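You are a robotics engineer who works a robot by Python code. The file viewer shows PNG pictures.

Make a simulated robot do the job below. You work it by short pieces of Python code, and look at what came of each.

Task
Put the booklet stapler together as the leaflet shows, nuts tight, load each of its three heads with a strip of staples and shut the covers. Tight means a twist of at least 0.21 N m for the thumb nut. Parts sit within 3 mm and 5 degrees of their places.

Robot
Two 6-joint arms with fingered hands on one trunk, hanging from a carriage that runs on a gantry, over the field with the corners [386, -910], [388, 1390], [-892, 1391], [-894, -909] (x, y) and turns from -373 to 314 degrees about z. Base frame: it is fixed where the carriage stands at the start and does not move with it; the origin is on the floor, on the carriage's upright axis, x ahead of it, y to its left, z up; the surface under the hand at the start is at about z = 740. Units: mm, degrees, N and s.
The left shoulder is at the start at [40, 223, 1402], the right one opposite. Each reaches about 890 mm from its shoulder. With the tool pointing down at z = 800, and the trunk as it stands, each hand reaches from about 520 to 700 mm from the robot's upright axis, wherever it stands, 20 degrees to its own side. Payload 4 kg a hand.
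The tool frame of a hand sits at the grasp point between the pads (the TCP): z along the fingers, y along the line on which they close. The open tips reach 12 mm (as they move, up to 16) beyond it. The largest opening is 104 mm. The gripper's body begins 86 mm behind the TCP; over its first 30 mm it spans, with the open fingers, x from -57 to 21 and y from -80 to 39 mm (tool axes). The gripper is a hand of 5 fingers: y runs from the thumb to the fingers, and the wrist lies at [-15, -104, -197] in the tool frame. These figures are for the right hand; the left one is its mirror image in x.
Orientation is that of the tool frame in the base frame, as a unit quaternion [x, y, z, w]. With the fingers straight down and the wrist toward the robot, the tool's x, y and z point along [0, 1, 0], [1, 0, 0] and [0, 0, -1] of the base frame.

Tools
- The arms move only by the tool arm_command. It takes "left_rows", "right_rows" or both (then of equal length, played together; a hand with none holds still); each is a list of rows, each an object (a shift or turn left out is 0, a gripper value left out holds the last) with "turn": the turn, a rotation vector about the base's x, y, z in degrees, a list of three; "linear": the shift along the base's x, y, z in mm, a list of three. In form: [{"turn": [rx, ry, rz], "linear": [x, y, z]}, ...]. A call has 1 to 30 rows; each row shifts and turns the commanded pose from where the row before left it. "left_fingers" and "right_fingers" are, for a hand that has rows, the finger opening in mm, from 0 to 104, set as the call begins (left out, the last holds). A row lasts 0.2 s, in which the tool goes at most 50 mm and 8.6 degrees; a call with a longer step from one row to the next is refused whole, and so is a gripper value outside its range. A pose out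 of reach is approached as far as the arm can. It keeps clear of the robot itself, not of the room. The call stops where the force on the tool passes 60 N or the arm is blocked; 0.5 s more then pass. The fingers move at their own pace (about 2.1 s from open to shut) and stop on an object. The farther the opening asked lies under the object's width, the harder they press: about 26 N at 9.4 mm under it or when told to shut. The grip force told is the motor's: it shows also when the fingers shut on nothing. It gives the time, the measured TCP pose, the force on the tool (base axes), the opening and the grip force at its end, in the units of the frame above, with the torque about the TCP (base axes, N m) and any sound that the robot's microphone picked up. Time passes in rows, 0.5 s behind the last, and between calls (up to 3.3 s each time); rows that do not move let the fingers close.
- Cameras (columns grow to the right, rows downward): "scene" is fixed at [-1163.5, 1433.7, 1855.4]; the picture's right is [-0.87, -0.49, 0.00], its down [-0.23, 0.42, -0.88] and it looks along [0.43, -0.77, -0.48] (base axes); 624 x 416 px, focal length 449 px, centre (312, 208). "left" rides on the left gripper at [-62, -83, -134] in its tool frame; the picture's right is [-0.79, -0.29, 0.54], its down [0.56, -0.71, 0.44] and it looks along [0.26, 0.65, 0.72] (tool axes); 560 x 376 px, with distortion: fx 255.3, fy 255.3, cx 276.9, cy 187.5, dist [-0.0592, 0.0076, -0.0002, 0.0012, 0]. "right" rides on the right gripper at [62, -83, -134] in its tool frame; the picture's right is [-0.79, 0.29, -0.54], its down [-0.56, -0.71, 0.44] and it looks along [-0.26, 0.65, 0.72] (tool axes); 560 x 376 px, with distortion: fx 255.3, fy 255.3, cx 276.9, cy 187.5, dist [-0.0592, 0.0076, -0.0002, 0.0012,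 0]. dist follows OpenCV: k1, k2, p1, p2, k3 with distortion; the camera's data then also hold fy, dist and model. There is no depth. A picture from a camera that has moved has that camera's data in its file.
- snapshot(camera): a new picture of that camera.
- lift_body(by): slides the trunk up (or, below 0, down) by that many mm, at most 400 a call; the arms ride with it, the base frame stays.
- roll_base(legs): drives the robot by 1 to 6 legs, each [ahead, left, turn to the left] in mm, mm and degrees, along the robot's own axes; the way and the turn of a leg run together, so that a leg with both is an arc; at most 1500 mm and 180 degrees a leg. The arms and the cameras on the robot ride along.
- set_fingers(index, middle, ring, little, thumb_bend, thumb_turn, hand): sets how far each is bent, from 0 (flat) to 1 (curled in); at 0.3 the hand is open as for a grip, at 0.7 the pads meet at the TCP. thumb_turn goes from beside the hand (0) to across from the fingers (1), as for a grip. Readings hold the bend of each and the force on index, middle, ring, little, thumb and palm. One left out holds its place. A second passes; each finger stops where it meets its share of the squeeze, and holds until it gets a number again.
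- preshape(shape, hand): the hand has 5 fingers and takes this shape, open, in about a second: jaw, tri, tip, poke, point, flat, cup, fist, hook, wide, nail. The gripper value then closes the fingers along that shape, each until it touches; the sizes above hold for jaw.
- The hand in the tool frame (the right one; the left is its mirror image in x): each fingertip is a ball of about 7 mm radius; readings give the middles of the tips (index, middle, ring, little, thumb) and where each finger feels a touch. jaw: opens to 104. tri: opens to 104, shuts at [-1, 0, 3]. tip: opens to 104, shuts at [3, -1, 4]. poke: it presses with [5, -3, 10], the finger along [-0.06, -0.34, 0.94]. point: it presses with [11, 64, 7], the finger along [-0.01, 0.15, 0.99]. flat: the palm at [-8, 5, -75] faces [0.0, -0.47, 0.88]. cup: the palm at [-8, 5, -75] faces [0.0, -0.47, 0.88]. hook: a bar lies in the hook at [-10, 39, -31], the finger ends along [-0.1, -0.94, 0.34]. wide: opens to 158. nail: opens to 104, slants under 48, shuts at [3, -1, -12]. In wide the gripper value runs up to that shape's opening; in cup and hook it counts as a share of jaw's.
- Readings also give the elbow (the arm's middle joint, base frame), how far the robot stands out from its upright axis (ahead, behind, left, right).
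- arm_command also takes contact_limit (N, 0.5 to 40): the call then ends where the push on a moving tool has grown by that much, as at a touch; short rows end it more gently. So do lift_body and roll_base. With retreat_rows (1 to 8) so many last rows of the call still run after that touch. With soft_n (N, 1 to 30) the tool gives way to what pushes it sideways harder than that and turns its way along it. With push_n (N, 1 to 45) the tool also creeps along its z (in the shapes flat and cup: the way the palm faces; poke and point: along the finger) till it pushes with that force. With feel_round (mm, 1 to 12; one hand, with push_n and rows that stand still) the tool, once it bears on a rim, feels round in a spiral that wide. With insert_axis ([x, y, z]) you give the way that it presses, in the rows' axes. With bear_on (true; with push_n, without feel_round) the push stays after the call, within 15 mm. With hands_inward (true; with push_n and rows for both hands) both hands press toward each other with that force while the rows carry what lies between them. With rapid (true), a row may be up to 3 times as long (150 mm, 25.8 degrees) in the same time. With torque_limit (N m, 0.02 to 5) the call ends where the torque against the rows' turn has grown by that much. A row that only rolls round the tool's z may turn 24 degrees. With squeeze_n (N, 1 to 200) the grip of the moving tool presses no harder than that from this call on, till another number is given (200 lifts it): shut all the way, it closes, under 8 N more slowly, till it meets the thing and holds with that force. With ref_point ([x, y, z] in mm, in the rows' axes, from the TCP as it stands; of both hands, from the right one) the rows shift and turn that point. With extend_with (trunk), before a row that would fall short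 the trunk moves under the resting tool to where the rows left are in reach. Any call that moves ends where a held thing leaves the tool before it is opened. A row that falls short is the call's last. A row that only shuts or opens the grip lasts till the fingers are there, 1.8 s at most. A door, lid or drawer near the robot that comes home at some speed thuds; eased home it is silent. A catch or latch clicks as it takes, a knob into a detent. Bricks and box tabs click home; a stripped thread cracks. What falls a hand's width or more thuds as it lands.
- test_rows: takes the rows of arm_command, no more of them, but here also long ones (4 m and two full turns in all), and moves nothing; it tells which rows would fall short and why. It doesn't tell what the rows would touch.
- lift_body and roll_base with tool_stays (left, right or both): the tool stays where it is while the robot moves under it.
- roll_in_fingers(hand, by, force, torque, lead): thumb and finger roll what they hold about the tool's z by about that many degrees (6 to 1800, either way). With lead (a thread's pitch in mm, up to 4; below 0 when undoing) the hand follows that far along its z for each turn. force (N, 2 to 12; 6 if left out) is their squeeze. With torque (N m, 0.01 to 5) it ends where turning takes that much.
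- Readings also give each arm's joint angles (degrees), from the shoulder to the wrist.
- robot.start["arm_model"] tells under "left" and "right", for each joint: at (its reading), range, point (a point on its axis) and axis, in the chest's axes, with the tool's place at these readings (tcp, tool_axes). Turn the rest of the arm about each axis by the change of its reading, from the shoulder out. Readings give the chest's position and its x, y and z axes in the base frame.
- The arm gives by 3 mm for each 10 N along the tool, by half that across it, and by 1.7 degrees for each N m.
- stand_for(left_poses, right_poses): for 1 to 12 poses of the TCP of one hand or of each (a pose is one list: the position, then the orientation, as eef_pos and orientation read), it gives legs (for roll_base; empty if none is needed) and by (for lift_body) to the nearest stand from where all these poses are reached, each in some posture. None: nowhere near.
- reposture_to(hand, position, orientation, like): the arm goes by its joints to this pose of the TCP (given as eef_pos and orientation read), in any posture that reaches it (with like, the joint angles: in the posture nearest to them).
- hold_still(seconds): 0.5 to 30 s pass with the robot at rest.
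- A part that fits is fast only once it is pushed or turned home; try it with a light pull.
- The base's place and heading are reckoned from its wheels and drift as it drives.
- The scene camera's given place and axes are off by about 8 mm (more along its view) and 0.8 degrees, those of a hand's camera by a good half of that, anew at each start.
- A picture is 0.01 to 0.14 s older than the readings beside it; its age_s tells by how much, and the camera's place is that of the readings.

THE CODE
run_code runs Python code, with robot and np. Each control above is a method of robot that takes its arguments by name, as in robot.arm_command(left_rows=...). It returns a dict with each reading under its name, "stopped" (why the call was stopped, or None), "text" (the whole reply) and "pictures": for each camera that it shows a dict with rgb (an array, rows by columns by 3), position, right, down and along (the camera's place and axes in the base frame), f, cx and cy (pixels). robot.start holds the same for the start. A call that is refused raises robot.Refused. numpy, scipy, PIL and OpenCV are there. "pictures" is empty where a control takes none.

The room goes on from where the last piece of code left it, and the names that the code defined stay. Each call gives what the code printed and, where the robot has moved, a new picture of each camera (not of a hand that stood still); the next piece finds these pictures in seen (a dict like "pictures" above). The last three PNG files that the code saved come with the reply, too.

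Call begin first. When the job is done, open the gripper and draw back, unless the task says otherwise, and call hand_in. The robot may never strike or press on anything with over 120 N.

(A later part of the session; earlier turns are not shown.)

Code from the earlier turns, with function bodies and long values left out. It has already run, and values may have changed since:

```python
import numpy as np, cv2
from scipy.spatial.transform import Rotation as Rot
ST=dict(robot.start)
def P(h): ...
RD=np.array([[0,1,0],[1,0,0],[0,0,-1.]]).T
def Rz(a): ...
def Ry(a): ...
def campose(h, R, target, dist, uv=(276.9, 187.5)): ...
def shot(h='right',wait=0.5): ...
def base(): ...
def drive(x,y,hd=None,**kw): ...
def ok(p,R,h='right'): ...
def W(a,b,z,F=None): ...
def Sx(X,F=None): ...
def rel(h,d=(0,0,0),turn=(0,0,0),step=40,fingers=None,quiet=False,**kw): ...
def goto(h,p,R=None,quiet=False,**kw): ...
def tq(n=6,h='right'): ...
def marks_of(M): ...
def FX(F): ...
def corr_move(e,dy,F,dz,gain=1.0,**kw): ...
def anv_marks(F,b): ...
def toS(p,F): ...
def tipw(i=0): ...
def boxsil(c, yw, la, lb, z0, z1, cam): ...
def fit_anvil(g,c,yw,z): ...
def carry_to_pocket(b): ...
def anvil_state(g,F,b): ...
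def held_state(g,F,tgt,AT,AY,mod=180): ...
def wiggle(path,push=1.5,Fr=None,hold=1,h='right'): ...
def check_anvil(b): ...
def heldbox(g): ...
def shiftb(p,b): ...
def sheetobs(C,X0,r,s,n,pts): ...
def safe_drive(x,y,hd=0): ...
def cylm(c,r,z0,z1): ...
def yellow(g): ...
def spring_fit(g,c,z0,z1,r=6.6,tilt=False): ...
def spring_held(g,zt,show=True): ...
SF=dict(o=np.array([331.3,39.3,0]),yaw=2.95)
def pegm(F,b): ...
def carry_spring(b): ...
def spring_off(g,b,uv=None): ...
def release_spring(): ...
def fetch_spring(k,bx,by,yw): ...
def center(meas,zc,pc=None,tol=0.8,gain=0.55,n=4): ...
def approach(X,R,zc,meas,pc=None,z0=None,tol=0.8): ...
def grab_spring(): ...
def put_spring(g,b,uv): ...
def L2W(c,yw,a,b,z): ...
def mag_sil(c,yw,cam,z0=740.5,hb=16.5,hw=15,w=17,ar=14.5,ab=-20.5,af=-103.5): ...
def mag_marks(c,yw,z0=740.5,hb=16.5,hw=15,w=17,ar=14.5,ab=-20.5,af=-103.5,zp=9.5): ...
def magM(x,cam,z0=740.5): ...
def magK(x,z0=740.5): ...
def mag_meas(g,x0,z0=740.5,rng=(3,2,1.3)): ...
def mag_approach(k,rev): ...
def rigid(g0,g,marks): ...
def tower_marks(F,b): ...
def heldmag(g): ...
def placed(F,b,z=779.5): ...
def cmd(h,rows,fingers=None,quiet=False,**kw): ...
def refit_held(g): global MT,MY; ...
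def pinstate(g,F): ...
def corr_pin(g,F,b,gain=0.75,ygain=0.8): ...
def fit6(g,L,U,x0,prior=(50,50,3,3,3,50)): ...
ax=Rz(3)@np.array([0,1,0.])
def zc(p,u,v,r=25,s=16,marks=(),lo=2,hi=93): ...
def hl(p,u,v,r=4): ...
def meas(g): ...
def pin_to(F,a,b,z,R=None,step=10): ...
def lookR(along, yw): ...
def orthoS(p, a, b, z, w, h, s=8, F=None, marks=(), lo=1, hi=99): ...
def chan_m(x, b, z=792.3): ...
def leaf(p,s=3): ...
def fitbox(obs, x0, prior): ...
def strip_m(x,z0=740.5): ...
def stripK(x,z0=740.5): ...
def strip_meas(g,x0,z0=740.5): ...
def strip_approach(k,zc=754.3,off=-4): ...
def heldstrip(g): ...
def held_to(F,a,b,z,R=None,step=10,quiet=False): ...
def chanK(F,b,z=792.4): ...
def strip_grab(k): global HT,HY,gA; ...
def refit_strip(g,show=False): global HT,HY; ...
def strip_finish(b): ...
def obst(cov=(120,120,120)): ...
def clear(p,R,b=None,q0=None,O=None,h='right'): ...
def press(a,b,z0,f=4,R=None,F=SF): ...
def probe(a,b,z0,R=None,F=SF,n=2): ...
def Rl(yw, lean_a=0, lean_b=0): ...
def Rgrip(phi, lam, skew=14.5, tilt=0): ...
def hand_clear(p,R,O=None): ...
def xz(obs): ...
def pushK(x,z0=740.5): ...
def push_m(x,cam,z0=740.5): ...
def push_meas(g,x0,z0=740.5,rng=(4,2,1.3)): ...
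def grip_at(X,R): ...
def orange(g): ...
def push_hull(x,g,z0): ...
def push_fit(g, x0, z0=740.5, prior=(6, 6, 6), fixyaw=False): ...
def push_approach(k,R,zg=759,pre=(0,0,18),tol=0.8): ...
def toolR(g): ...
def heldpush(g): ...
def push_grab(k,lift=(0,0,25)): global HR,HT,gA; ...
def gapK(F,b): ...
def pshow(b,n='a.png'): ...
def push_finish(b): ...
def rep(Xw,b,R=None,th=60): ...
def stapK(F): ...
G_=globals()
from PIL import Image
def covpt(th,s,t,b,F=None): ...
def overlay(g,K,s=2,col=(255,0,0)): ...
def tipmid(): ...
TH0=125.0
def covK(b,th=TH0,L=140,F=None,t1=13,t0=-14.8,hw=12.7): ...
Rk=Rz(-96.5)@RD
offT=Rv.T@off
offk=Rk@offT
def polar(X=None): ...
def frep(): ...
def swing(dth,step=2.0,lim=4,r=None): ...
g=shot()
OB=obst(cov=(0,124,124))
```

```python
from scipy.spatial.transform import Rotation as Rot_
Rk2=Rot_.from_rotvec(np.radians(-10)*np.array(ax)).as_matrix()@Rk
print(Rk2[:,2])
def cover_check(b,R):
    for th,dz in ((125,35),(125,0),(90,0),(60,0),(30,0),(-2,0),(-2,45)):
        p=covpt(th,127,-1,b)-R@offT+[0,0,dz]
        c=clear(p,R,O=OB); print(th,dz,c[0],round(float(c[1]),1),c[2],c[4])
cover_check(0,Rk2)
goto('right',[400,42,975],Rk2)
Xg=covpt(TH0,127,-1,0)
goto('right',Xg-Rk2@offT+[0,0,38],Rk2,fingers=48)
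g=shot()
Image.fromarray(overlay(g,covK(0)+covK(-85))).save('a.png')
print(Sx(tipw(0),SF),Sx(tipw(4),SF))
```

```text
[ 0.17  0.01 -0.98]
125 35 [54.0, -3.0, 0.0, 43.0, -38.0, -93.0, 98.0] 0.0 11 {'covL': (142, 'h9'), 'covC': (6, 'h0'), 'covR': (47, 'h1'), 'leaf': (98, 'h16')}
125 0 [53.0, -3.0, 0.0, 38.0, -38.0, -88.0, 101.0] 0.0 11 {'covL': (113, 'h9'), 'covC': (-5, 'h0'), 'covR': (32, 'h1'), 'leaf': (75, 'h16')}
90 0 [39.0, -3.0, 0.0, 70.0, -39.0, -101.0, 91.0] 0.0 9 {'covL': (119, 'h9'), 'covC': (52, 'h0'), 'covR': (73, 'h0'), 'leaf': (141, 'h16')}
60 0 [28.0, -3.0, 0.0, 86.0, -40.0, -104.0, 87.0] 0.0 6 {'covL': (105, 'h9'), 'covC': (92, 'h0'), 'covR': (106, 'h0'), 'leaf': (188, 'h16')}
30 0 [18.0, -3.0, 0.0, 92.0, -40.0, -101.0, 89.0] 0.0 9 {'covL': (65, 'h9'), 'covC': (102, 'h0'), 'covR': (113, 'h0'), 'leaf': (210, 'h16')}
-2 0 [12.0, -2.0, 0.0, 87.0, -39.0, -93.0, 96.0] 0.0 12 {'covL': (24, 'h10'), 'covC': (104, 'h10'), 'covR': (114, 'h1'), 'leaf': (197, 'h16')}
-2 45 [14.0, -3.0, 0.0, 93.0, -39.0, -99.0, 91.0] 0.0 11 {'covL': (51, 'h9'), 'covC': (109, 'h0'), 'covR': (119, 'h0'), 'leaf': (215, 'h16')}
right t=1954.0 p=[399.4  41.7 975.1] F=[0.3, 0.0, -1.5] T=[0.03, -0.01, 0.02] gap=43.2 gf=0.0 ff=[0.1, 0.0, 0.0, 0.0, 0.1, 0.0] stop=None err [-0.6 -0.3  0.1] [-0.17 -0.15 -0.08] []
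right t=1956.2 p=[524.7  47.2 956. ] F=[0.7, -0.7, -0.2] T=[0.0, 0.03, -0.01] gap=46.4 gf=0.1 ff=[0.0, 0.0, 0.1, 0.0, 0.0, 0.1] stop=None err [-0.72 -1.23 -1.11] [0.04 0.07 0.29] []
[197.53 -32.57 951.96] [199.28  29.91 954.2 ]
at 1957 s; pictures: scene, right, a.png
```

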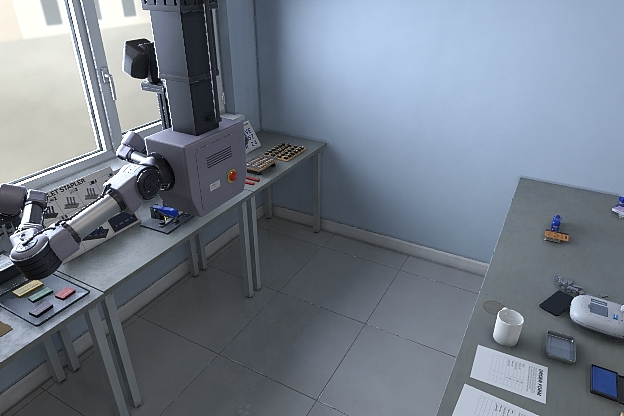

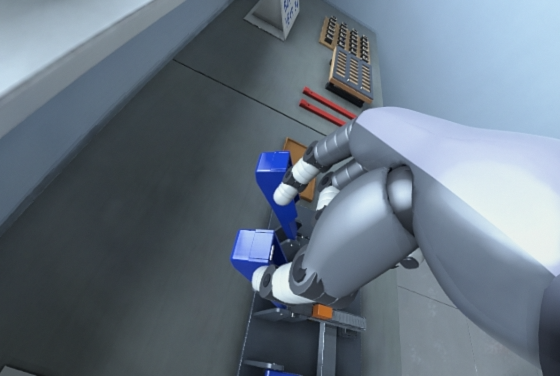

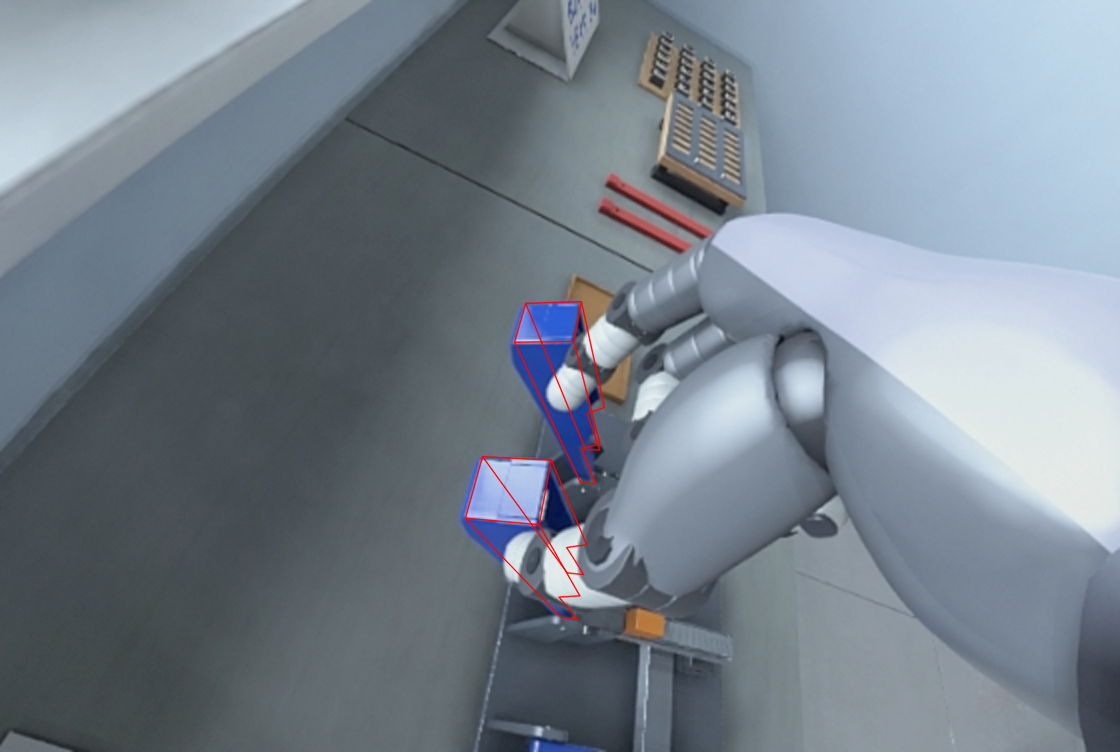

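```python
def cover_pinch(b):
    Xg=covpt(TH0,127,-1,b)
    r=rel('right',Xg-tipmid()+[0,0,1.5],step=5,contact_limit=3,fingers=40)
    if r['stopped']: return None
    e=Xg-tipmid(); print('e',e)
    rel('right',0.7*e,step=3,fingers=32)
    cmd('right',[{'linear':[0,0,0]}]*8,fingers=0,squeeze_n=4)
    print(Sx(tipw(0),SF),Sx(tipw(4),SF),np.round(polar(),1))
    g=shot()
    Image.fromarray(overlay(g,covK(b))).save('a.png')
    return g
g=cover_pinch(0)
```

```text
right t=1958.5 p=[523.7  49.6 922.1] F=[0.3, 0.0, -0.2] T=[-0.01, -0.01, -0.02] gap=40.5 gf=0.2 ff=[0.0, 0.0, 0.1, 0.0, 0.0, 0.1] stop=None right joints allow a turn about the tool's z of: [10.0, -170.0]
e [ 0.98 -0.44 -2.9 ]
right t=1959.2 p=[524.9  49.2 920.6] F=[0.4, 0.4, 0.4] T=[-0.01, 0.04, 0.04] gap=36.1 gf=0.1 ff=[0.0, 0.0, 0.0, 0.1, 0.1, 0.0] stop=None right joints allow a turn about the tool's z of: [10.0, -170.0]
right t=1961.5 p=[524.9  49.2 920.6] F=[-0.1, -0.5, -0.4] T=[-0.02, 0.01, -0.07] gap=22.3 gf=3.8 ff=[4.0, 0.0, 0.0, 0.1, 3.7, 0.1] stop=None right joints allow a turn about the tool's z of: [10.0, -170.0]
[199.05 -18.26 917.76] [197.89  19.91 918.25] [128.1 124.2   0.8]
at 1962 s; pictures: scene, right, a.png
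```

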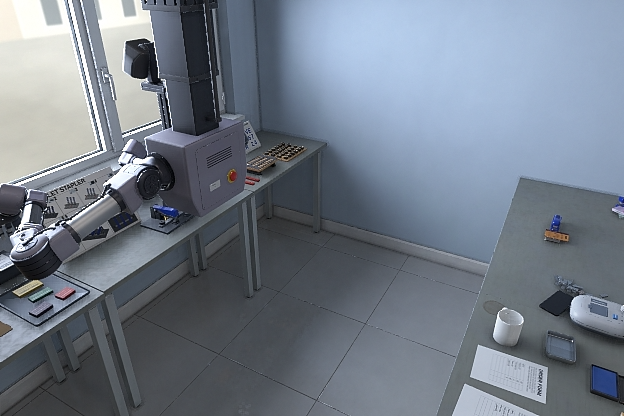

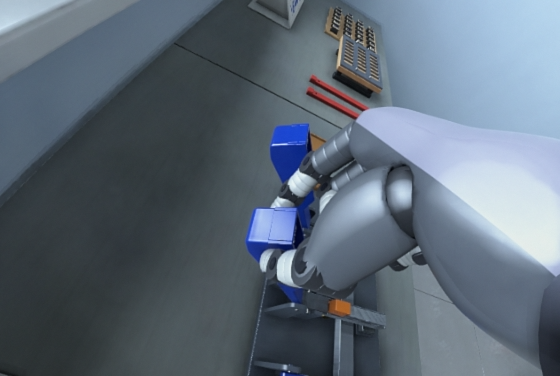

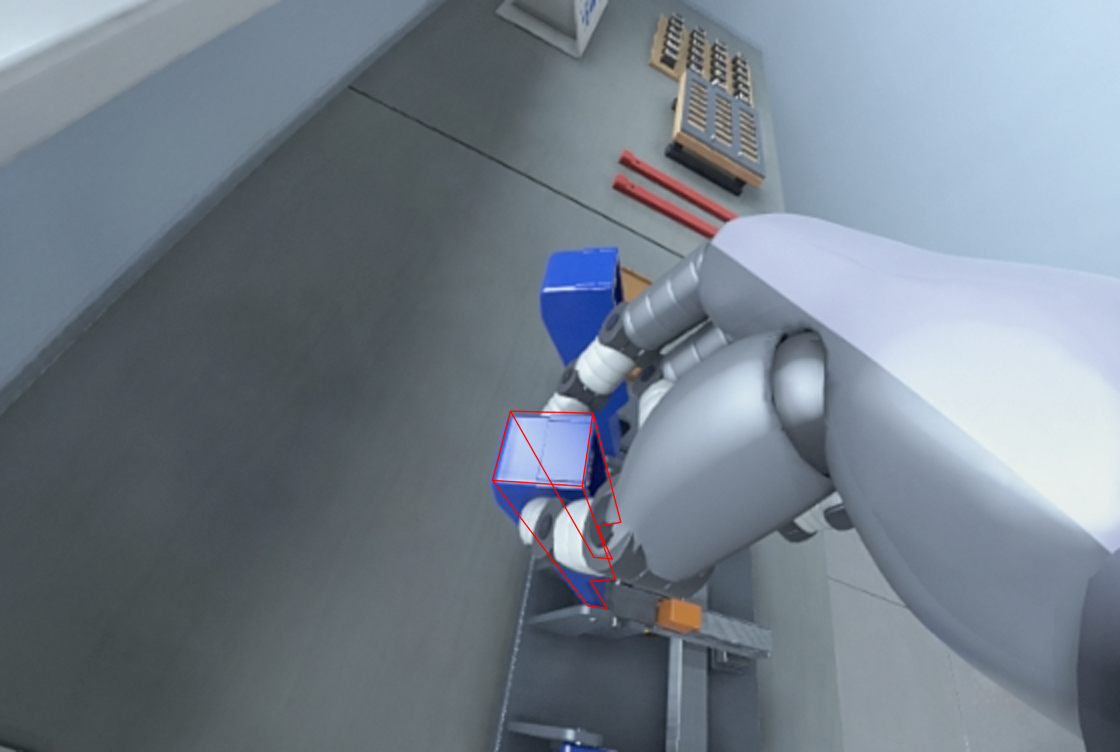

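```python
def cover_swing(b):
    r0=polar()[0]
    for d in (15,25,25,25):
        res=swing(d,r=r0)
        if res['stopped']: break
    else:
        res=swing(polar()[1]-14,r=r0,lim=3)
    g=shot()
    Image.fromarray(overlay(g,covK(b,th=polar()[1]+0.5),s=3)[300:1128,100:1100]).save('a.png')
    return r0,g
r0,g=cover_swing(0)
```

```text
right t=1964.0 p=[494.   46.1 936.2] F=[0.4, -2.1, -1.2] T=[-0.01, 0.01, 0.01] gap=22.2 gf=3.8 ff=[4.5, 0.1, 0.0, 0.1, 3.2, 0.1] stop=None right joints allow a turn about the tool's z of: [40.0, -190.0]
polar [128.  108.5  -1.1]
right t=1967.0 p=[440.4  44.3 940.6] F=[-0.5, -1.5, 1.5] T=[-0.02, -0.02, 0.02] gap=18.9 gf=3.3 ff=[5.4, 0.0, 0.0, 0.0, 3.8, 0.0] stop=None right joints allow a turn about the tool's z of: [30.0, -200.0]
polar [125.5  84.3   1.2]
right t=1970.0 p=[386.8  41.8 923.7] F=[0.1, -1.7, -0.2] T=[-0.01, -0.01, -0.02] gap=18.2 gf=3.7 ff=[5.2, 0.0, 0.0, 0.0, 3.7, 0.0] stop=None right joints allow a turn about the tool's z of: [20.0, -200.0]
polar [126.8  58.3   0.7]
right t=1973.0 p=[346.1  38.8 885.4] F=[-0.6, -1.2, 0.7] T=[-0.03, -0.02, -0.01] gap=21.3 gf=4.5 ff=[4.5, 0.0, 0.1, 0.0, 3.4, 0.0] stop=None right joints allow a turn about the tool's z of: [20.0, -200.0]
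polar [128.   32.9  -0.2]
right t=1975.5 p=[330.4  40.3 847. ] F=[-0.7, -1.6, -0.1] T=[-0.02, -0.02, -0.03] gap=21.3 gf=4.3 ff=[4.8, 0.0, 0.0, 0.1, 3.2, 0.1] stop=None right joints allow a turn about the tool's z of: [30.0, -210.0]
polar [126.9  14.2   2.1]
at 1976 s; pictures: scene, right, a.png
```

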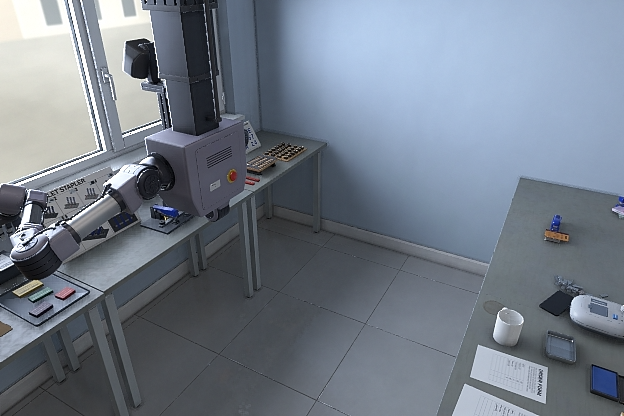

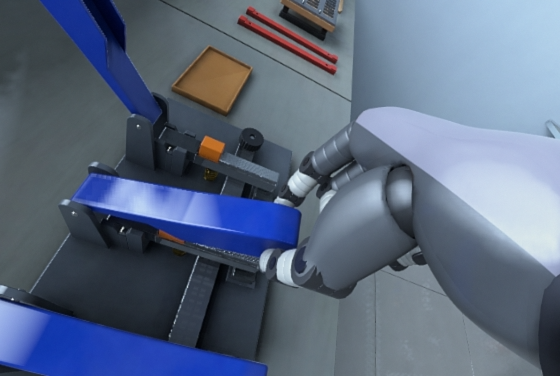

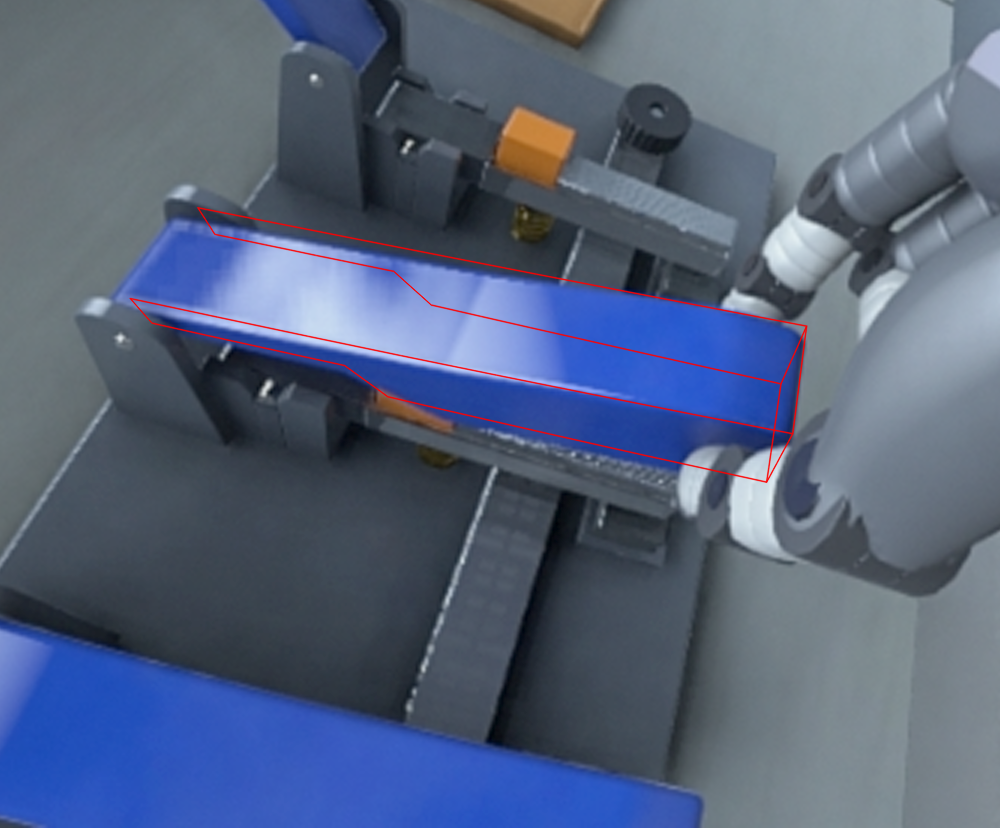

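```python
rel('right',[0,-0.8,0],step=1)
res=swing(19,step=0.65,r=127,lim=2)
g=shot()
Image.fromarray(overlay(g,covK(0,th=polar()[1]+0.5),s=3)[300:1128,100:1100]).save('a.png')
print(tq())
```

```text
right t=1976.5 p=[330.6  39.8 846.7] F=[-0.2, -0.3, 0.4] T=[0.01, -0.01, 0.01] gap=21.4 gf=3.7 ff=[4.0, 0.0, 0.0, 0.0, 4.0, 0.0] stop=None right joints allow a turn about the tool's z of: [30.0, -210.0]
right t=1981.9 p=[325.3  37.5 814.8] F=[0.4, -0.9, -1.9] T=[0.01, 0.01, -0.02] gap=21.4 gf=3.8 ff=[4.2, 0.0, 0.1, 0.0, 3.3, 0.0] stop=stopped in row 25 (right hand): the force on the tool changed by as much as was asked; the commanded pose now lies on the row's line, as far along as the tool got right joints allow a turn about the tool's z of: [40.0, -220.0] | heard: click | stopped in row 25 (right hand): the force on the tool changed by as much as was asked; the commanded pose now lies on the row's line, as far along as the tool got
polar [128.5  -0.1   0.5]
(array([-0.  ,  0.  , -0.02]), array([-0.17, -2.06, -1.29]))
at 1985 s; pictures: scene, right, a.png
```

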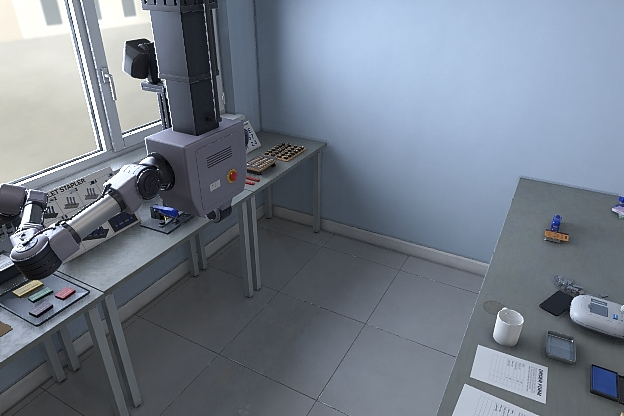

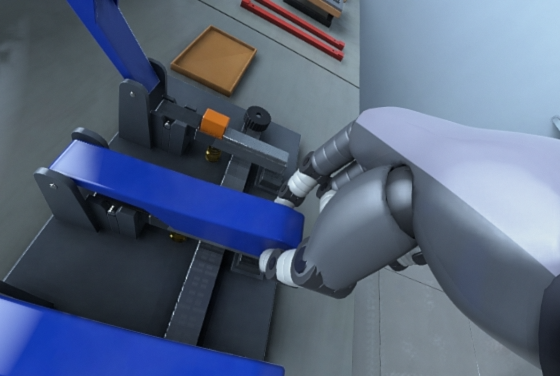

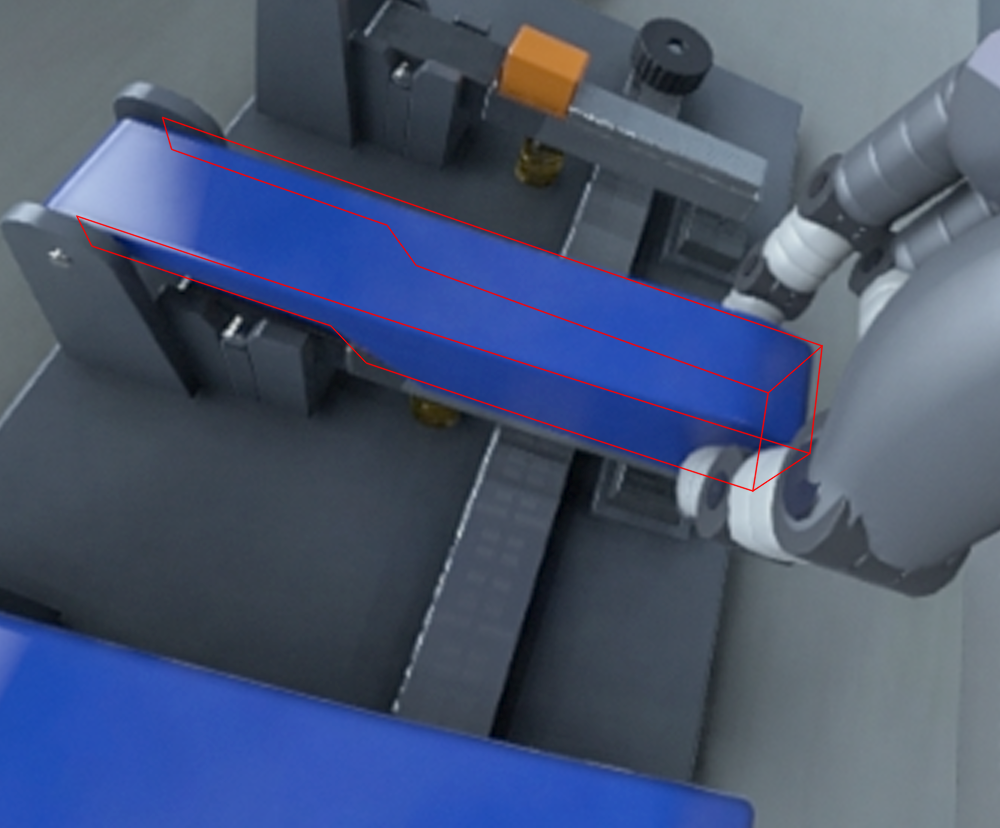

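```python
def cover_home():
    for i in range(3):
        res=rel('right',[0,0,-6],step=0.5,contact_limit=2)
        F=tq()[1]; print(P('right')[2],F,np.round(polar(),1))
        if F[2]>0.7: break
def cover_release(b):
    cmd('right',[{'linear':[0,0,0]}]*5,fingers=44)
    rel('right',[0,0,45],step=8)
    g=shot()
    Image.fromarray(overlay(g,covK(b,th=-1.5),s=3)[300:1128,100:1100]).save('a.png')
    return g
cover_home()
g=cover_release(0)
```

```text
right t=1987.6 p=[325.6  38.8 812.3] F=[-0.4, -0.1, 0.1] T=[-0.03, -0.03, 0.0] gap=21.8 gf=3.8 ff=[4.2, 0.0, 0.0, 0.1, 4.2, 0.0] stop=stopped in row 8 (right hand): the force on the tool changed by as much as was asked; the commanded pose now lies on the row's line, as far along as the tool got right joints allow a turn about the tool's z of: [40.0, -220.0] | stopped in row 8 (right hand): the force on the tool changed by as much as was asked; the commanded pose now lies on the row's line, as far along as the tool got
812.4 [-0.25 -0.13  0.73] [127.4  -1.3   1.3]
right t=1992.8 p=[325.7  38.9 812.1] F=[0.5, 0.7, 0.7] T=[-0.04, 0.04, 0.0] gap=43.7 gf=0.1 ff=[0.0, 0.0, 0.0, 0.0, 0.0, 0.0] stop=None right joints allow a turn about the tool's z of: [40.0, -220.0]
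right t=1994.4 p=[325.3  39.3 857. ] F=[0.4, 0.2, 0.2] T=[0.02, 0.04, 0.03] gap=43.7 gf=0.2 ff=[0.0, 0.1, 0.0, 0.1, 0.0, 0.0] stop=None right joints allow a turn about the tool's z of: [30.0, -210.0]
at 1995 s; pictures: scene, right, a.png
```

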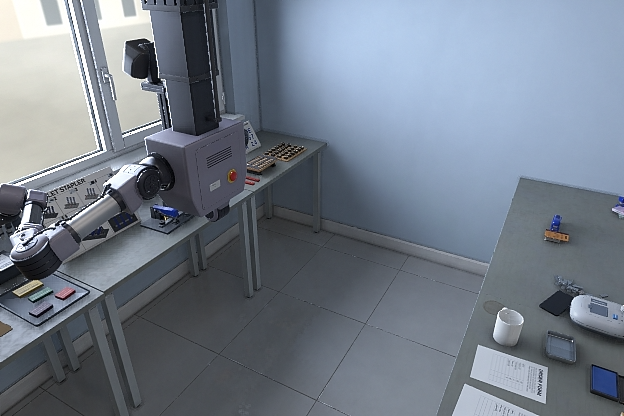

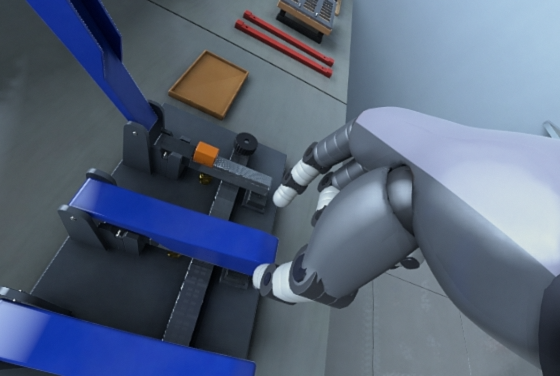

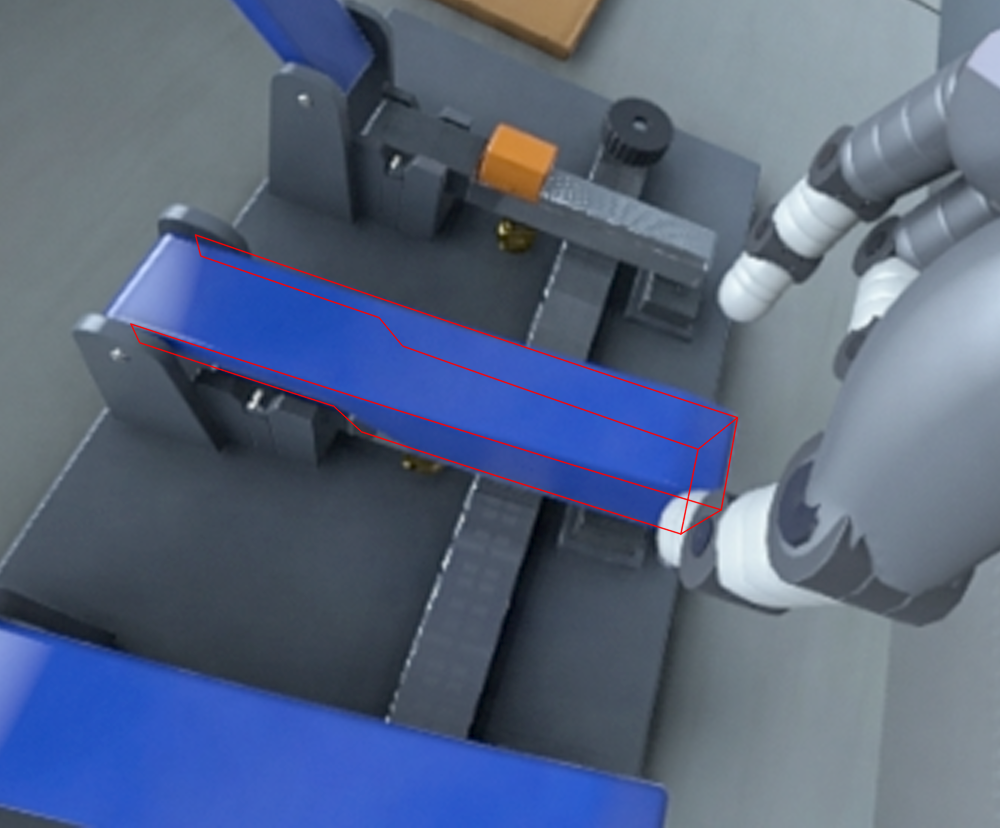

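```python
O2=obst(cov=(0,0,124)); OB=O2
rel('right',[25,0,50],step=25)
drive(-148,318,0)
cover_check(-85,Rk2)
goto('right',[404,-43,975],Rk2)
Xg=covpt(TH0,127,-1,-85)
goto('right',Xg-Rk2@offT+[0,0,38],Rk2,fingers=48)
g=shot()
Image.fromarray(overlay(g,covK(-85))).save('a.png')
print(Sx(tipw(0),SF),Sx(tipw(4),SF))
```

```text
right t=1995.9 p=[350.5  39.5 907.1] F=[0.4, 0.0, -0.1] T=[0.0, 0.02, 0.0] gap=43.7 gf=0.1 ff=[0.1, 0.0, 0.1, 0.1, 0.0, 0.0] stop=None right joints allow a turn about the tool's z of: [20.0, -200.0]
base [-148.6  317.4   -0.6] R [355.2 -48.2 907.3] L [ 321.   735.6 1046.6] None 
125 35 [54.0, -3.0, 0.0, 43.0, -38.0, -92.0, 98.0] 0.0 11 {'covL': (186, 'h9'), 'covC': (142, 'h9'), 'covR': (6, 'h0'), 'leaf': (153, 'h16')}
125 0 [53.0, -3.0, 0.0, 38.0, -38.0, -88.0, 102.0] 0.0 11 {'covL': (164, 'h9'), 'covC': (113, 'h9'), 'covR': (-5, 'h0'), 'leaf': (138, 'h16')}
90 0 [39.0, -3.0, 0.0, 69.0, -39.0, -101.0, 91.0] 0.0 9 {'covL': (169, 'h9'), 'covC': (119, 'h9'), 'covR': (52, 'h0'), 'leaf': (185, 'h16')}
60 0 [28.0, -3.0, 0.0, 85.0, -40.0, -104.0, 87.0] 0.0 6 {'covL': (162, 'h9'), 'covC': (105, 'h9'), 'covR': (92, 'h0'), 'leaf': (224, 'h16')}
30 0 [18.0, -3.0, 0.0, 92.0, -40.0, -101.0, 89.0] 0.0 9 {'covL': (132, 'h10'), 'covC': (65, 'h9'), 'covR': (102, 'h0'), 'leaf': (243, 'h16')}
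-2 0 [12.0, -3.0, 0.0, 87.0, -39.0, -93.0, 96.0] 0.0 11 {'covL': (95, 'h11'), 'covC': (24, 'h10'), 'covR': (104, 'h10'), 'leaf': (233, 'h16')}
-2 45 [14.0, -3.0, 0.0, 93.0, -39.0, -99.0, 91.0] 0.0 11 {'covL': (118, 'h11'), 'covC': (51, 'h9'), 'covR': (109, 'h0'), 'leaf': (248, 'h16')}
right t=1999.3 p=[404.  -43.5 974.1] F=[0.7, 0.2, -0.4] T=[-0.02, 0.01, 0.02] gap=43.7 gf=0.0 ff=[0.1, 0.0, 0.0, 0.1, 0.0, 0.0] stop=None err [ 0.  -0.5 -0.9] [-0.03 -0.04 -0.3 ] []
right t=2001.4 p=[529.7 -34.8 958.3] F=[-0.5, -0.8, 0.1] T=[-0.03, 0.03, 0.01] gap=47.0 gf=0.0 ff=[0.0, 0.1, 0.0, 0.1, 0.1, 0.0] stop=None err [-0.09  1.66  1.19] [0.04 0.07 0.29] []
[ 198.45 -115.23  954.01] [200.08 -52.88 957.23]
at 2002 s; pictures: scene, right, left, a.png
```

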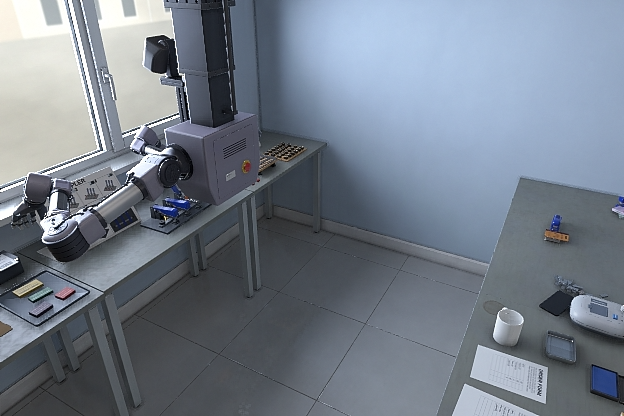

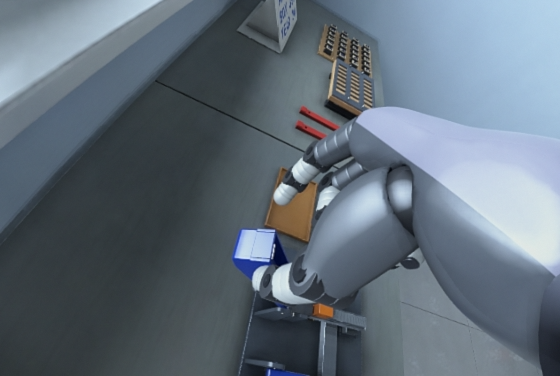

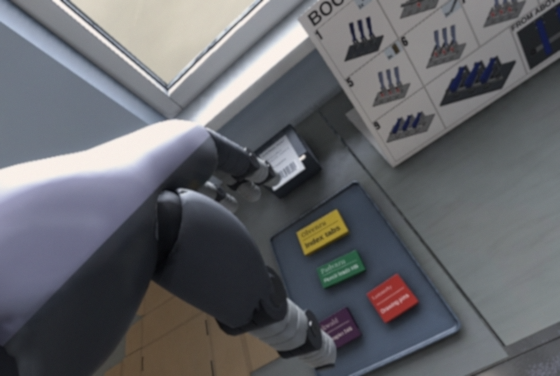

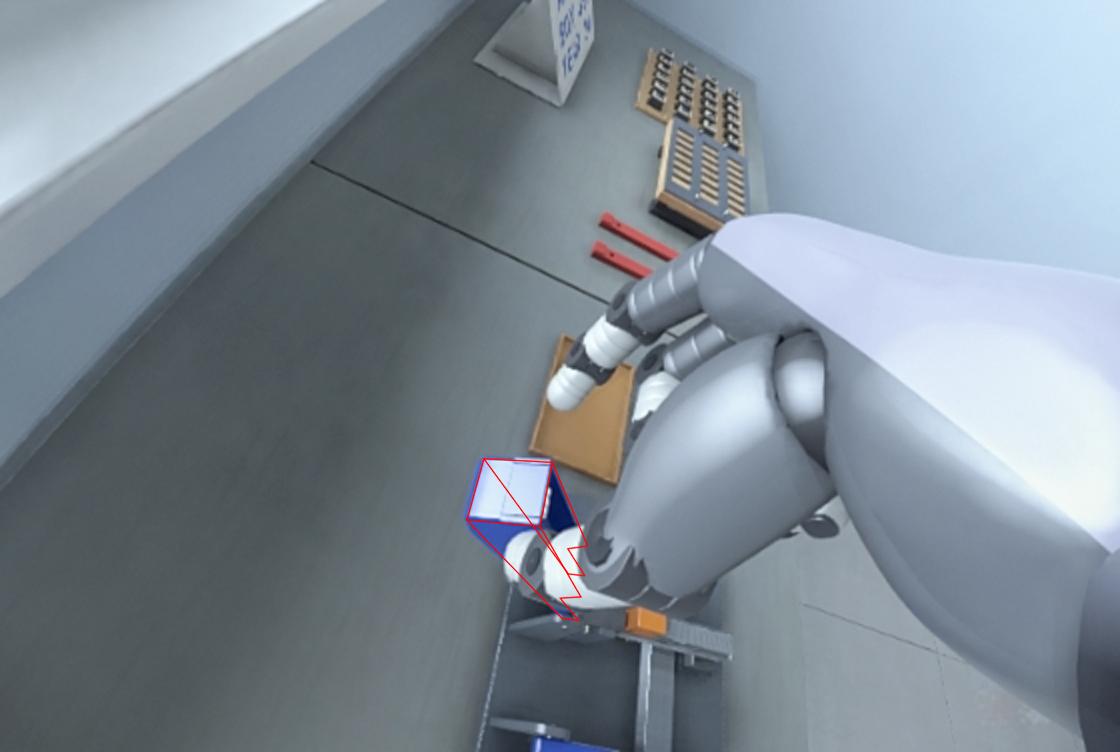

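```python
g=cover_pinch(-85)
if g is not None and 18<ST['right_finger_gap']<27:
    r0,g=cover_swing(-85)
```

```text
right t=2003.9 p=[529.9 -36.6 918.4] F=[-0.6, -0.3, -0.1] T=[-0.02, 0.01, 0.0] gap=39.5 gf=0.0 ff=[0.0, 0.0, 0.1, 0.0, 0.1, 0.0] stop=None right joints allow a turn about the tool's z of: [20.0, -170.0]
e [-0.54  0.85  0.75]
right t=2004.8 p=[529.9 -36.6 918.5] F=[-0.1, -0.1, -0.9] T=[0.03, 0.01, 0.02] gap=32.4 gf=0.1 ff=[0.0, 0.0, 0.1, 0.0, 0.1, 0.0] stop=None right joints allow a turn about the tool's z of: [10.0, -170.0]
right t=2007.2 p=[530.1 -36.6 918.9] F=[-0.1, 0.4, 0.3] T=[0.06, 0.01, -0.05] gap=19.5 gf=3.6 ff=[3.8, 0.0, 0.0, 0.0, 3.7, 0.0] stop=None right joints allow a turn about the tool's z of: [10.0, -170.0]
[ 200.69 -103.53  915.18] [198.48 -67.02 916.36] [126.9 125.2 -85.3]
right t=2009.7 p=[498.1 -37.5 936.3] F=[0.3, -1.2, -0.5] T=[0.0, -0.03, 0.02] gap=18.8 gf=3.4 ff=[4.0, 0.0, 0.1, 0.0, 3.5, 0.0] stop=None right joints allow a turn about the tool's z of: [40.0, -190.0]
polar [127.9 108.8 -85.3]
right t=2012.7 p=[444.7 -39.9 942.3] F=[-0.1, -0.3, 1.7] T=[0.02, -0.02, 0.01] gap=19.3 gf=4.0 ff=[4.2, 0.0, 0.0, 0.0, 3.8, 0.0] stop=None right joints allow a turn about the tool's z of: [30.0, -200.0]
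polar [127.6  84.1 -84.6]
right t=2015.7 p=[393.6 -43.3 926.9] F=[0.1, -0.5, -0.1] T=[0.0, 0.01, -0.02] gap=21.2 gf=4.0 ff=[4.6, 0.0, 0.0, 0.0, 3.6, 0.0] stop=None right joints allow a turn about the tool's z of: [20.0, -200.0]
polar [128.7  60.  -85.3]
right t=2018.7 p=[353.9 -45.2 886. ] F=[-1.6, -1.0, 0.6] T=[-0.03, -0.01, 0.02] gap=21.4 gf=3.9 ff=[4.4, 0.0, 0.0, 0.1, 4.1, 0.0] stop=None right joints allow a turn about the tool's z of: [20.0, -200.0]
polar [126.3  34.2 -84.9]
right t=2021.4 p=[334.4 -45.6 847. ] F=[0.3, -0.3, -0.3] T=[-0.02, -0.01, 0.02] gap=21.4 gf=4.5 ff=[4.5, 0.0, 0.1, 0.0, 3.7, 0.0] stop=None right joints allow a turn about the tool's z of: [30.0, -210.0]
polar [127.5  14.4 -84.7]
at 2022 s; pictures: scene, right, a.png
```

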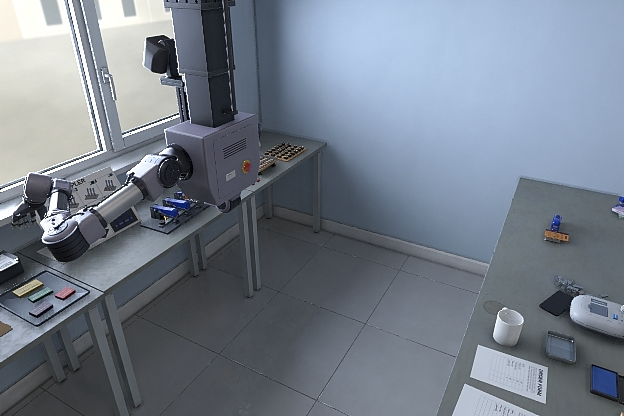

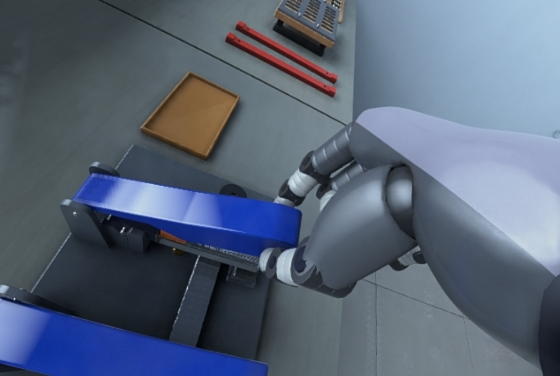

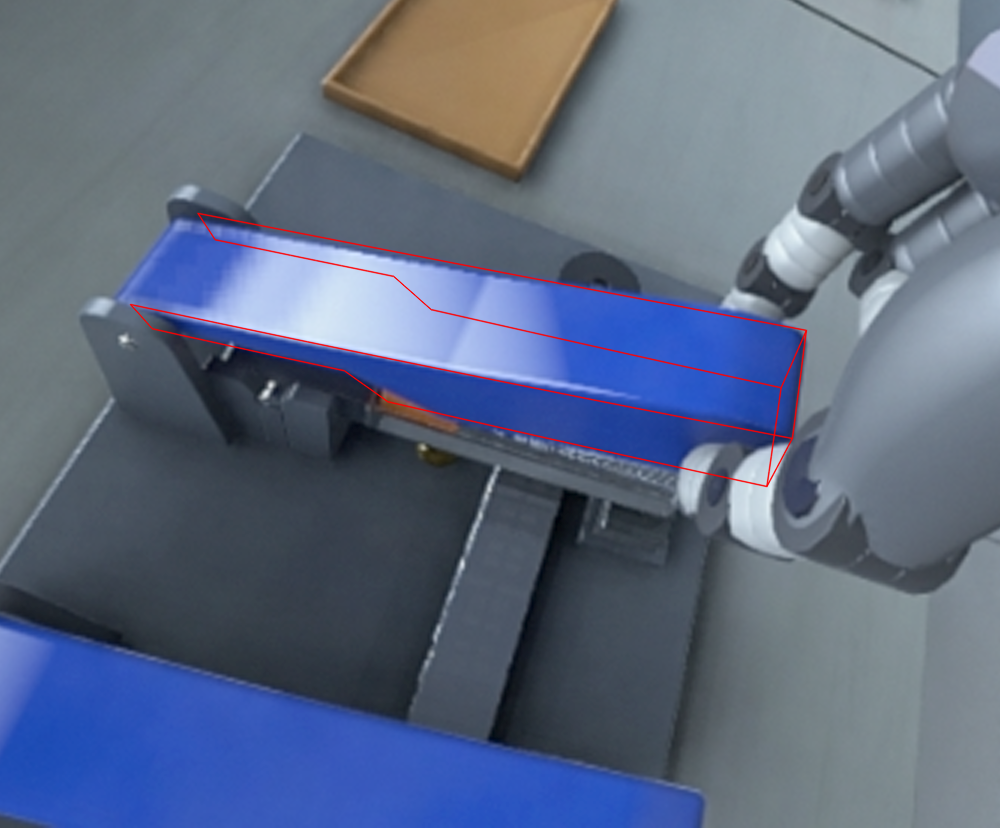

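```python
res=swing(19,step=0.65,r=127,lim=2)
F=tq()[1]; print(F)
if F[2]<0.7: cover_home()
g=shot()
Image.fromarray(overlay(g,covK(-85,th=-1.5),s=3)[300:1128,100:1100]).save('a.png')
```

```text
right t=2027.7 p=[331.4 -45.1 813.7] F=[-0.5, -0.1, 0.7] T=[0.01, -0.01, -0.01] gap=20.9 gf=4.3 ff=[4.3, 0.0, 0.0, 0.0, 4.1, 0.0] stop=stopped in row 27 (right hand): the force on the tool changed by as much as was asked; the commanded pose now lies on the row's line, as far along as the tool got right joints allow a turn about the tool's z of: [40.0, -220.0] | heard: click | stopped in row 27 (right hand): the force on the tool changed by as much as was asked; the commanded pose now lies on the row's line, as far along as the tool got
polar [126.7  -0.4 -83.9]
[ 0.54 -1.33  0.04]
right t=2032.2 p=[331.1 -44.8 813.5] F=[0.2, -1.3, 1.5] T=[-0.01, 0.01, 0.03] gap=20.9 gf=4.2 ff=[4.8, 0.1, 0.1, 0.0, 3.3, 0.0] stop=stopped in row 5 (right hand): the force on the tool changed by as much as was asked; the commanded pose now lies on the row's line, as far along as the tool got right joints allow a turn about the tool's z of: [40.0, -220.0] | stopped in row 5 (right hand): the force on the tool changed by as much as was asked; the commanded pose now lies on the row's line, as far along as the tool got
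813.5 [ 0.46 -1.55  0.95] [126.9  -1.  -83.1]
at 2036 s; pictures: scene, right, a.png
```

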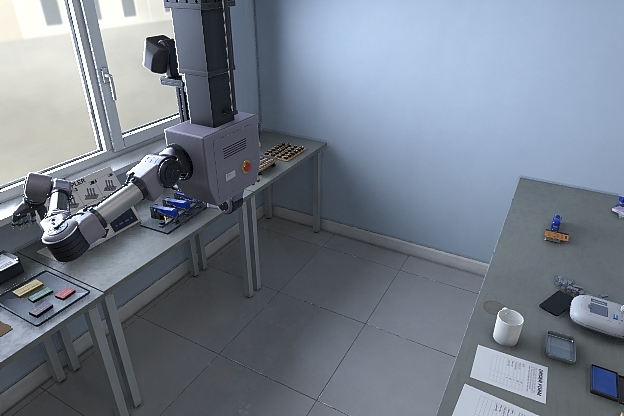

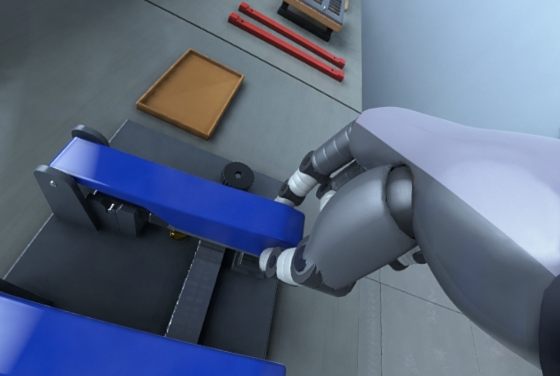

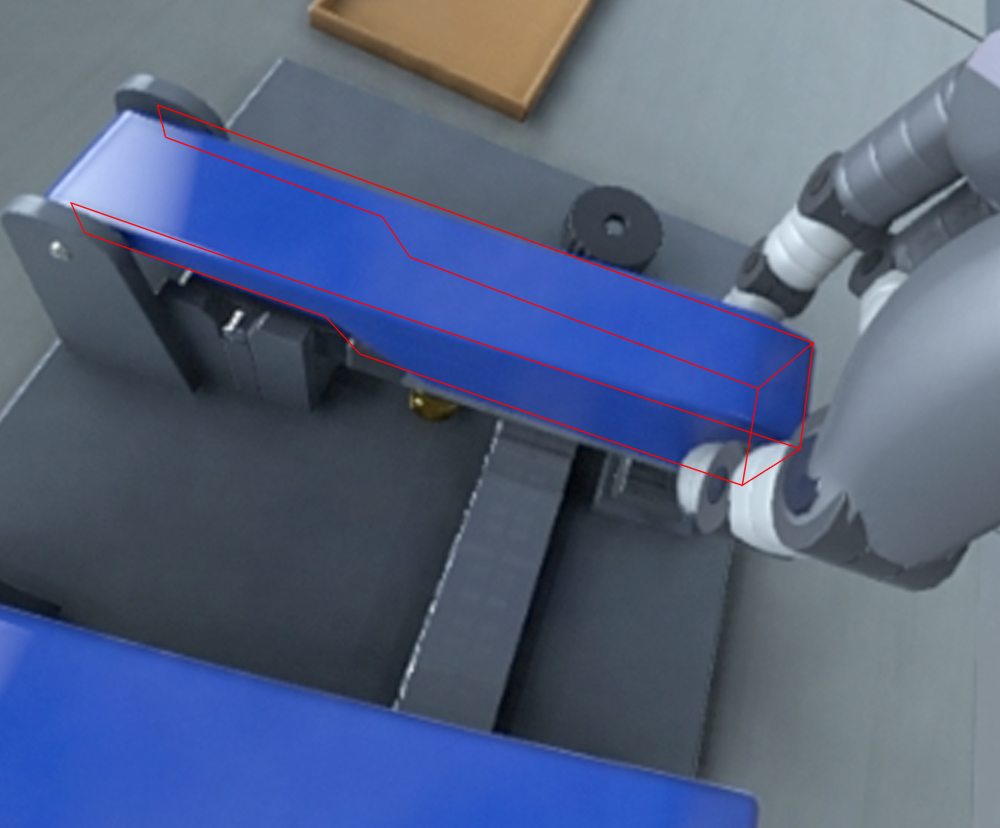

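```python
g=cover_release(-85)
OB=obst(cov=(0,0,0))
rel('right',[0,0,50],step=25)
for yw,lean,dist in [(0,0,300),(0,20,280),(10,25,260),(-15,25,260),(-30,20,260),(-45,20,260)]:
    R=Rz(yw)@Ry(-lean)@RD
    p=campose('right',R,W(30,0,785,SF),dist,uv=(190,200))
    for b in [(-148,318,0,1280),(-300,200,0,1280),(-350,250,0,1280)]:
        c=clear(p,R,b=b,O=OB)
        print(yw,lean,np.round(p),b,c[0],round(float(c[1]),1),c[2],c[3],min(v[0] for v in c[4].values()))
```

```text
right t=2038.1 p=[330.6 -45.2 812.3] F=[-0.1, -0.7, 0.0] T=[0.03, -0.05, 0.0] gap=44.5 gf=0.1 ff=[0.0, 0.0, 0.0, 0.1, 0.1, 0.0] stop=None right joints allow a turn about the tool's z of: [40.0, -220.0]
right t=2039.7 p=[329.6 -45.6 857.7] F=[0.2, 0.5, -0.2] T=[-0.05, 0.01, -0.03] gap=44.5 gf=0.1 ff=[0.0, 0.0, 0.1, 0.0, 0.1, 0.0] stop=None right joints allow a turn about the tool's z of: [30.0, -210.0]
right t=2041.1 p=[329.8 -44.9 908.9] F=[0.2, 0.3, 0.3] T=[0.03, -0.01, -0.04] gap=44.5 gf=0.0 ff=[0.1, 0.1, 0.0, 0.0, 0.1, 0.0] stop=None right joints allow a turn about the tool's z of: [10.0, -200.0]
0 0 [298. -17. 914.] (-148, 318, 0, 1280) [-1.0, 21.0, 0.0, 127.0, 16.0, -87.0, 13.0] 0.0 11 [-85.0, -29.0, 958.0] 79
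0 0 [298. -17. 914.] (-300, 200, 0, 1280) [25.0, -9.0, 0.0, 95.0, -9.0, -83.0, -1.0] 0.0 5 [-89.0, 30.0, 985.0] 79
0 0 [298. -17. 914.] (-350, 250, 0, 1280) [33.0, -1.0, 0.0, 82.0, -1.0, -78.0, 0.0] 0.0 13 [-99.0, 30.0, 1007.0] 79
0 20 [273. -17. 871.] (-148, 318, 0, 1280) [-23.0, 21.0, 0.0, 126.0, 5.0, -46.0, 18.0] 0.0 12 [-206.0, -30.0, 973.0] 51
0 20 [273. -17. 871.] (-300, 200, 0, 1280) [7.0, -10.0, 0.0, 103.0, -8.0, -53.0, -3.0] 0.0 4 [-191.0, 38.0, 947.0] 51
0 20 [273. -17. 871.] (-350, 250, 0, 1280) [14.0, -1.0, 0.0, 94.0, -1.0, -51.0, -0.0] 0.0 13 [-195.0, 30.0, 954.0] 51
10 25 [293. -30. 851.] (-148, 318, 0, 1280) [-23.0, 30.0, 0.0, 119.0, 20.0, -30.0, 8.0] 0.0 18 [-198.0, -76.0, 994.0] 24
10 25 [293. -30. 851.] (-300, 200, 0, 1280) [7.0, -1.0, 0.0, 99.0, 11.0, -45.0, -14.0] 0.0 13 [-188.0, -14.0, 942.0] 24
10 25 [293. -30. 851.] (-350, 250, 0, 1280) [15.0, 6.0, 0.0, 88.0, 20.0, -43.0, -15.0] 0.0 20 [-190.0, -10.0, 958.0] 24
-15 25 [270.   5. 851.] (-148, 318, 0, 1280) [-23.0, 0.0, 0.0, 121.0, -21.0, -39.0, 24.0] 0.0 14 [-213.0, 95.0, 951.0] 35
-15 25 [270.   5. 851.] (-300, 200, 0, 1280) [3.0, -19.0, 0.0, 94.0, -40.0, -37.0, 23.0] 0.0 -5 [-213.0, 92.0, 958.0] 35
-15 25 [270.   5. 851.] (-350, 250, 0, 1280) [11.0, -10.0, 0.0, 86.0, -32.0, -38.0, 26.0] 0.0 4 [-214.0, 85.0, 953.0] 35
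-30 20 [269.  27. 858.] (-148, 318, 0, 1280) [-17.0, -15.0, 0.0, 119.0, -40.0, -49.0, 30.0] 0.0 -1 [-177.0, 183.0, 953.0] 35
-30 20 [269.  27. 858.] (-300, 200, 0, 1280) [8.0, -23.0, 0.0, 85.0, -59.0, -47.0, 45.0] 15.8 -9 [-184.0, 111.0, 971.0] 35
-30 20 [269.  27. 858.] (-350, 250, 0, 1280) [16.0, -16.0, 0.0, 79.0, -52.0, -50.0, 45.0] 0.0 -2 [-190.0, 123.0, 970.0] 35
-45 20 [268.  51. 858.] (-148, 318, 0, 1280) [-14.0, -23.0, 0.0, 111.0, -62.0, -52.0, 50.0] 7.7 -9 [-156.0, 229.0, 965.0] 36
-45 20 [268.  51. 858.] (-300, 200, 0, 1280) [15.0, -23.0, 0.0, 72.0, -74.0, -57.0, 69.0] 43.7 -9 [-151.0, 111.0, 981.0] 36
-45 20 [268.  51. 858.] (-350, 250, 0, 1280) [20.0, -20.0, 0.0, 68.0, -70.0, -59.0, 67.0] 0.0 -6 [-169.0, 147.0, 988.0] 36
at 2041 s; pictures: scene, right, a.png
```

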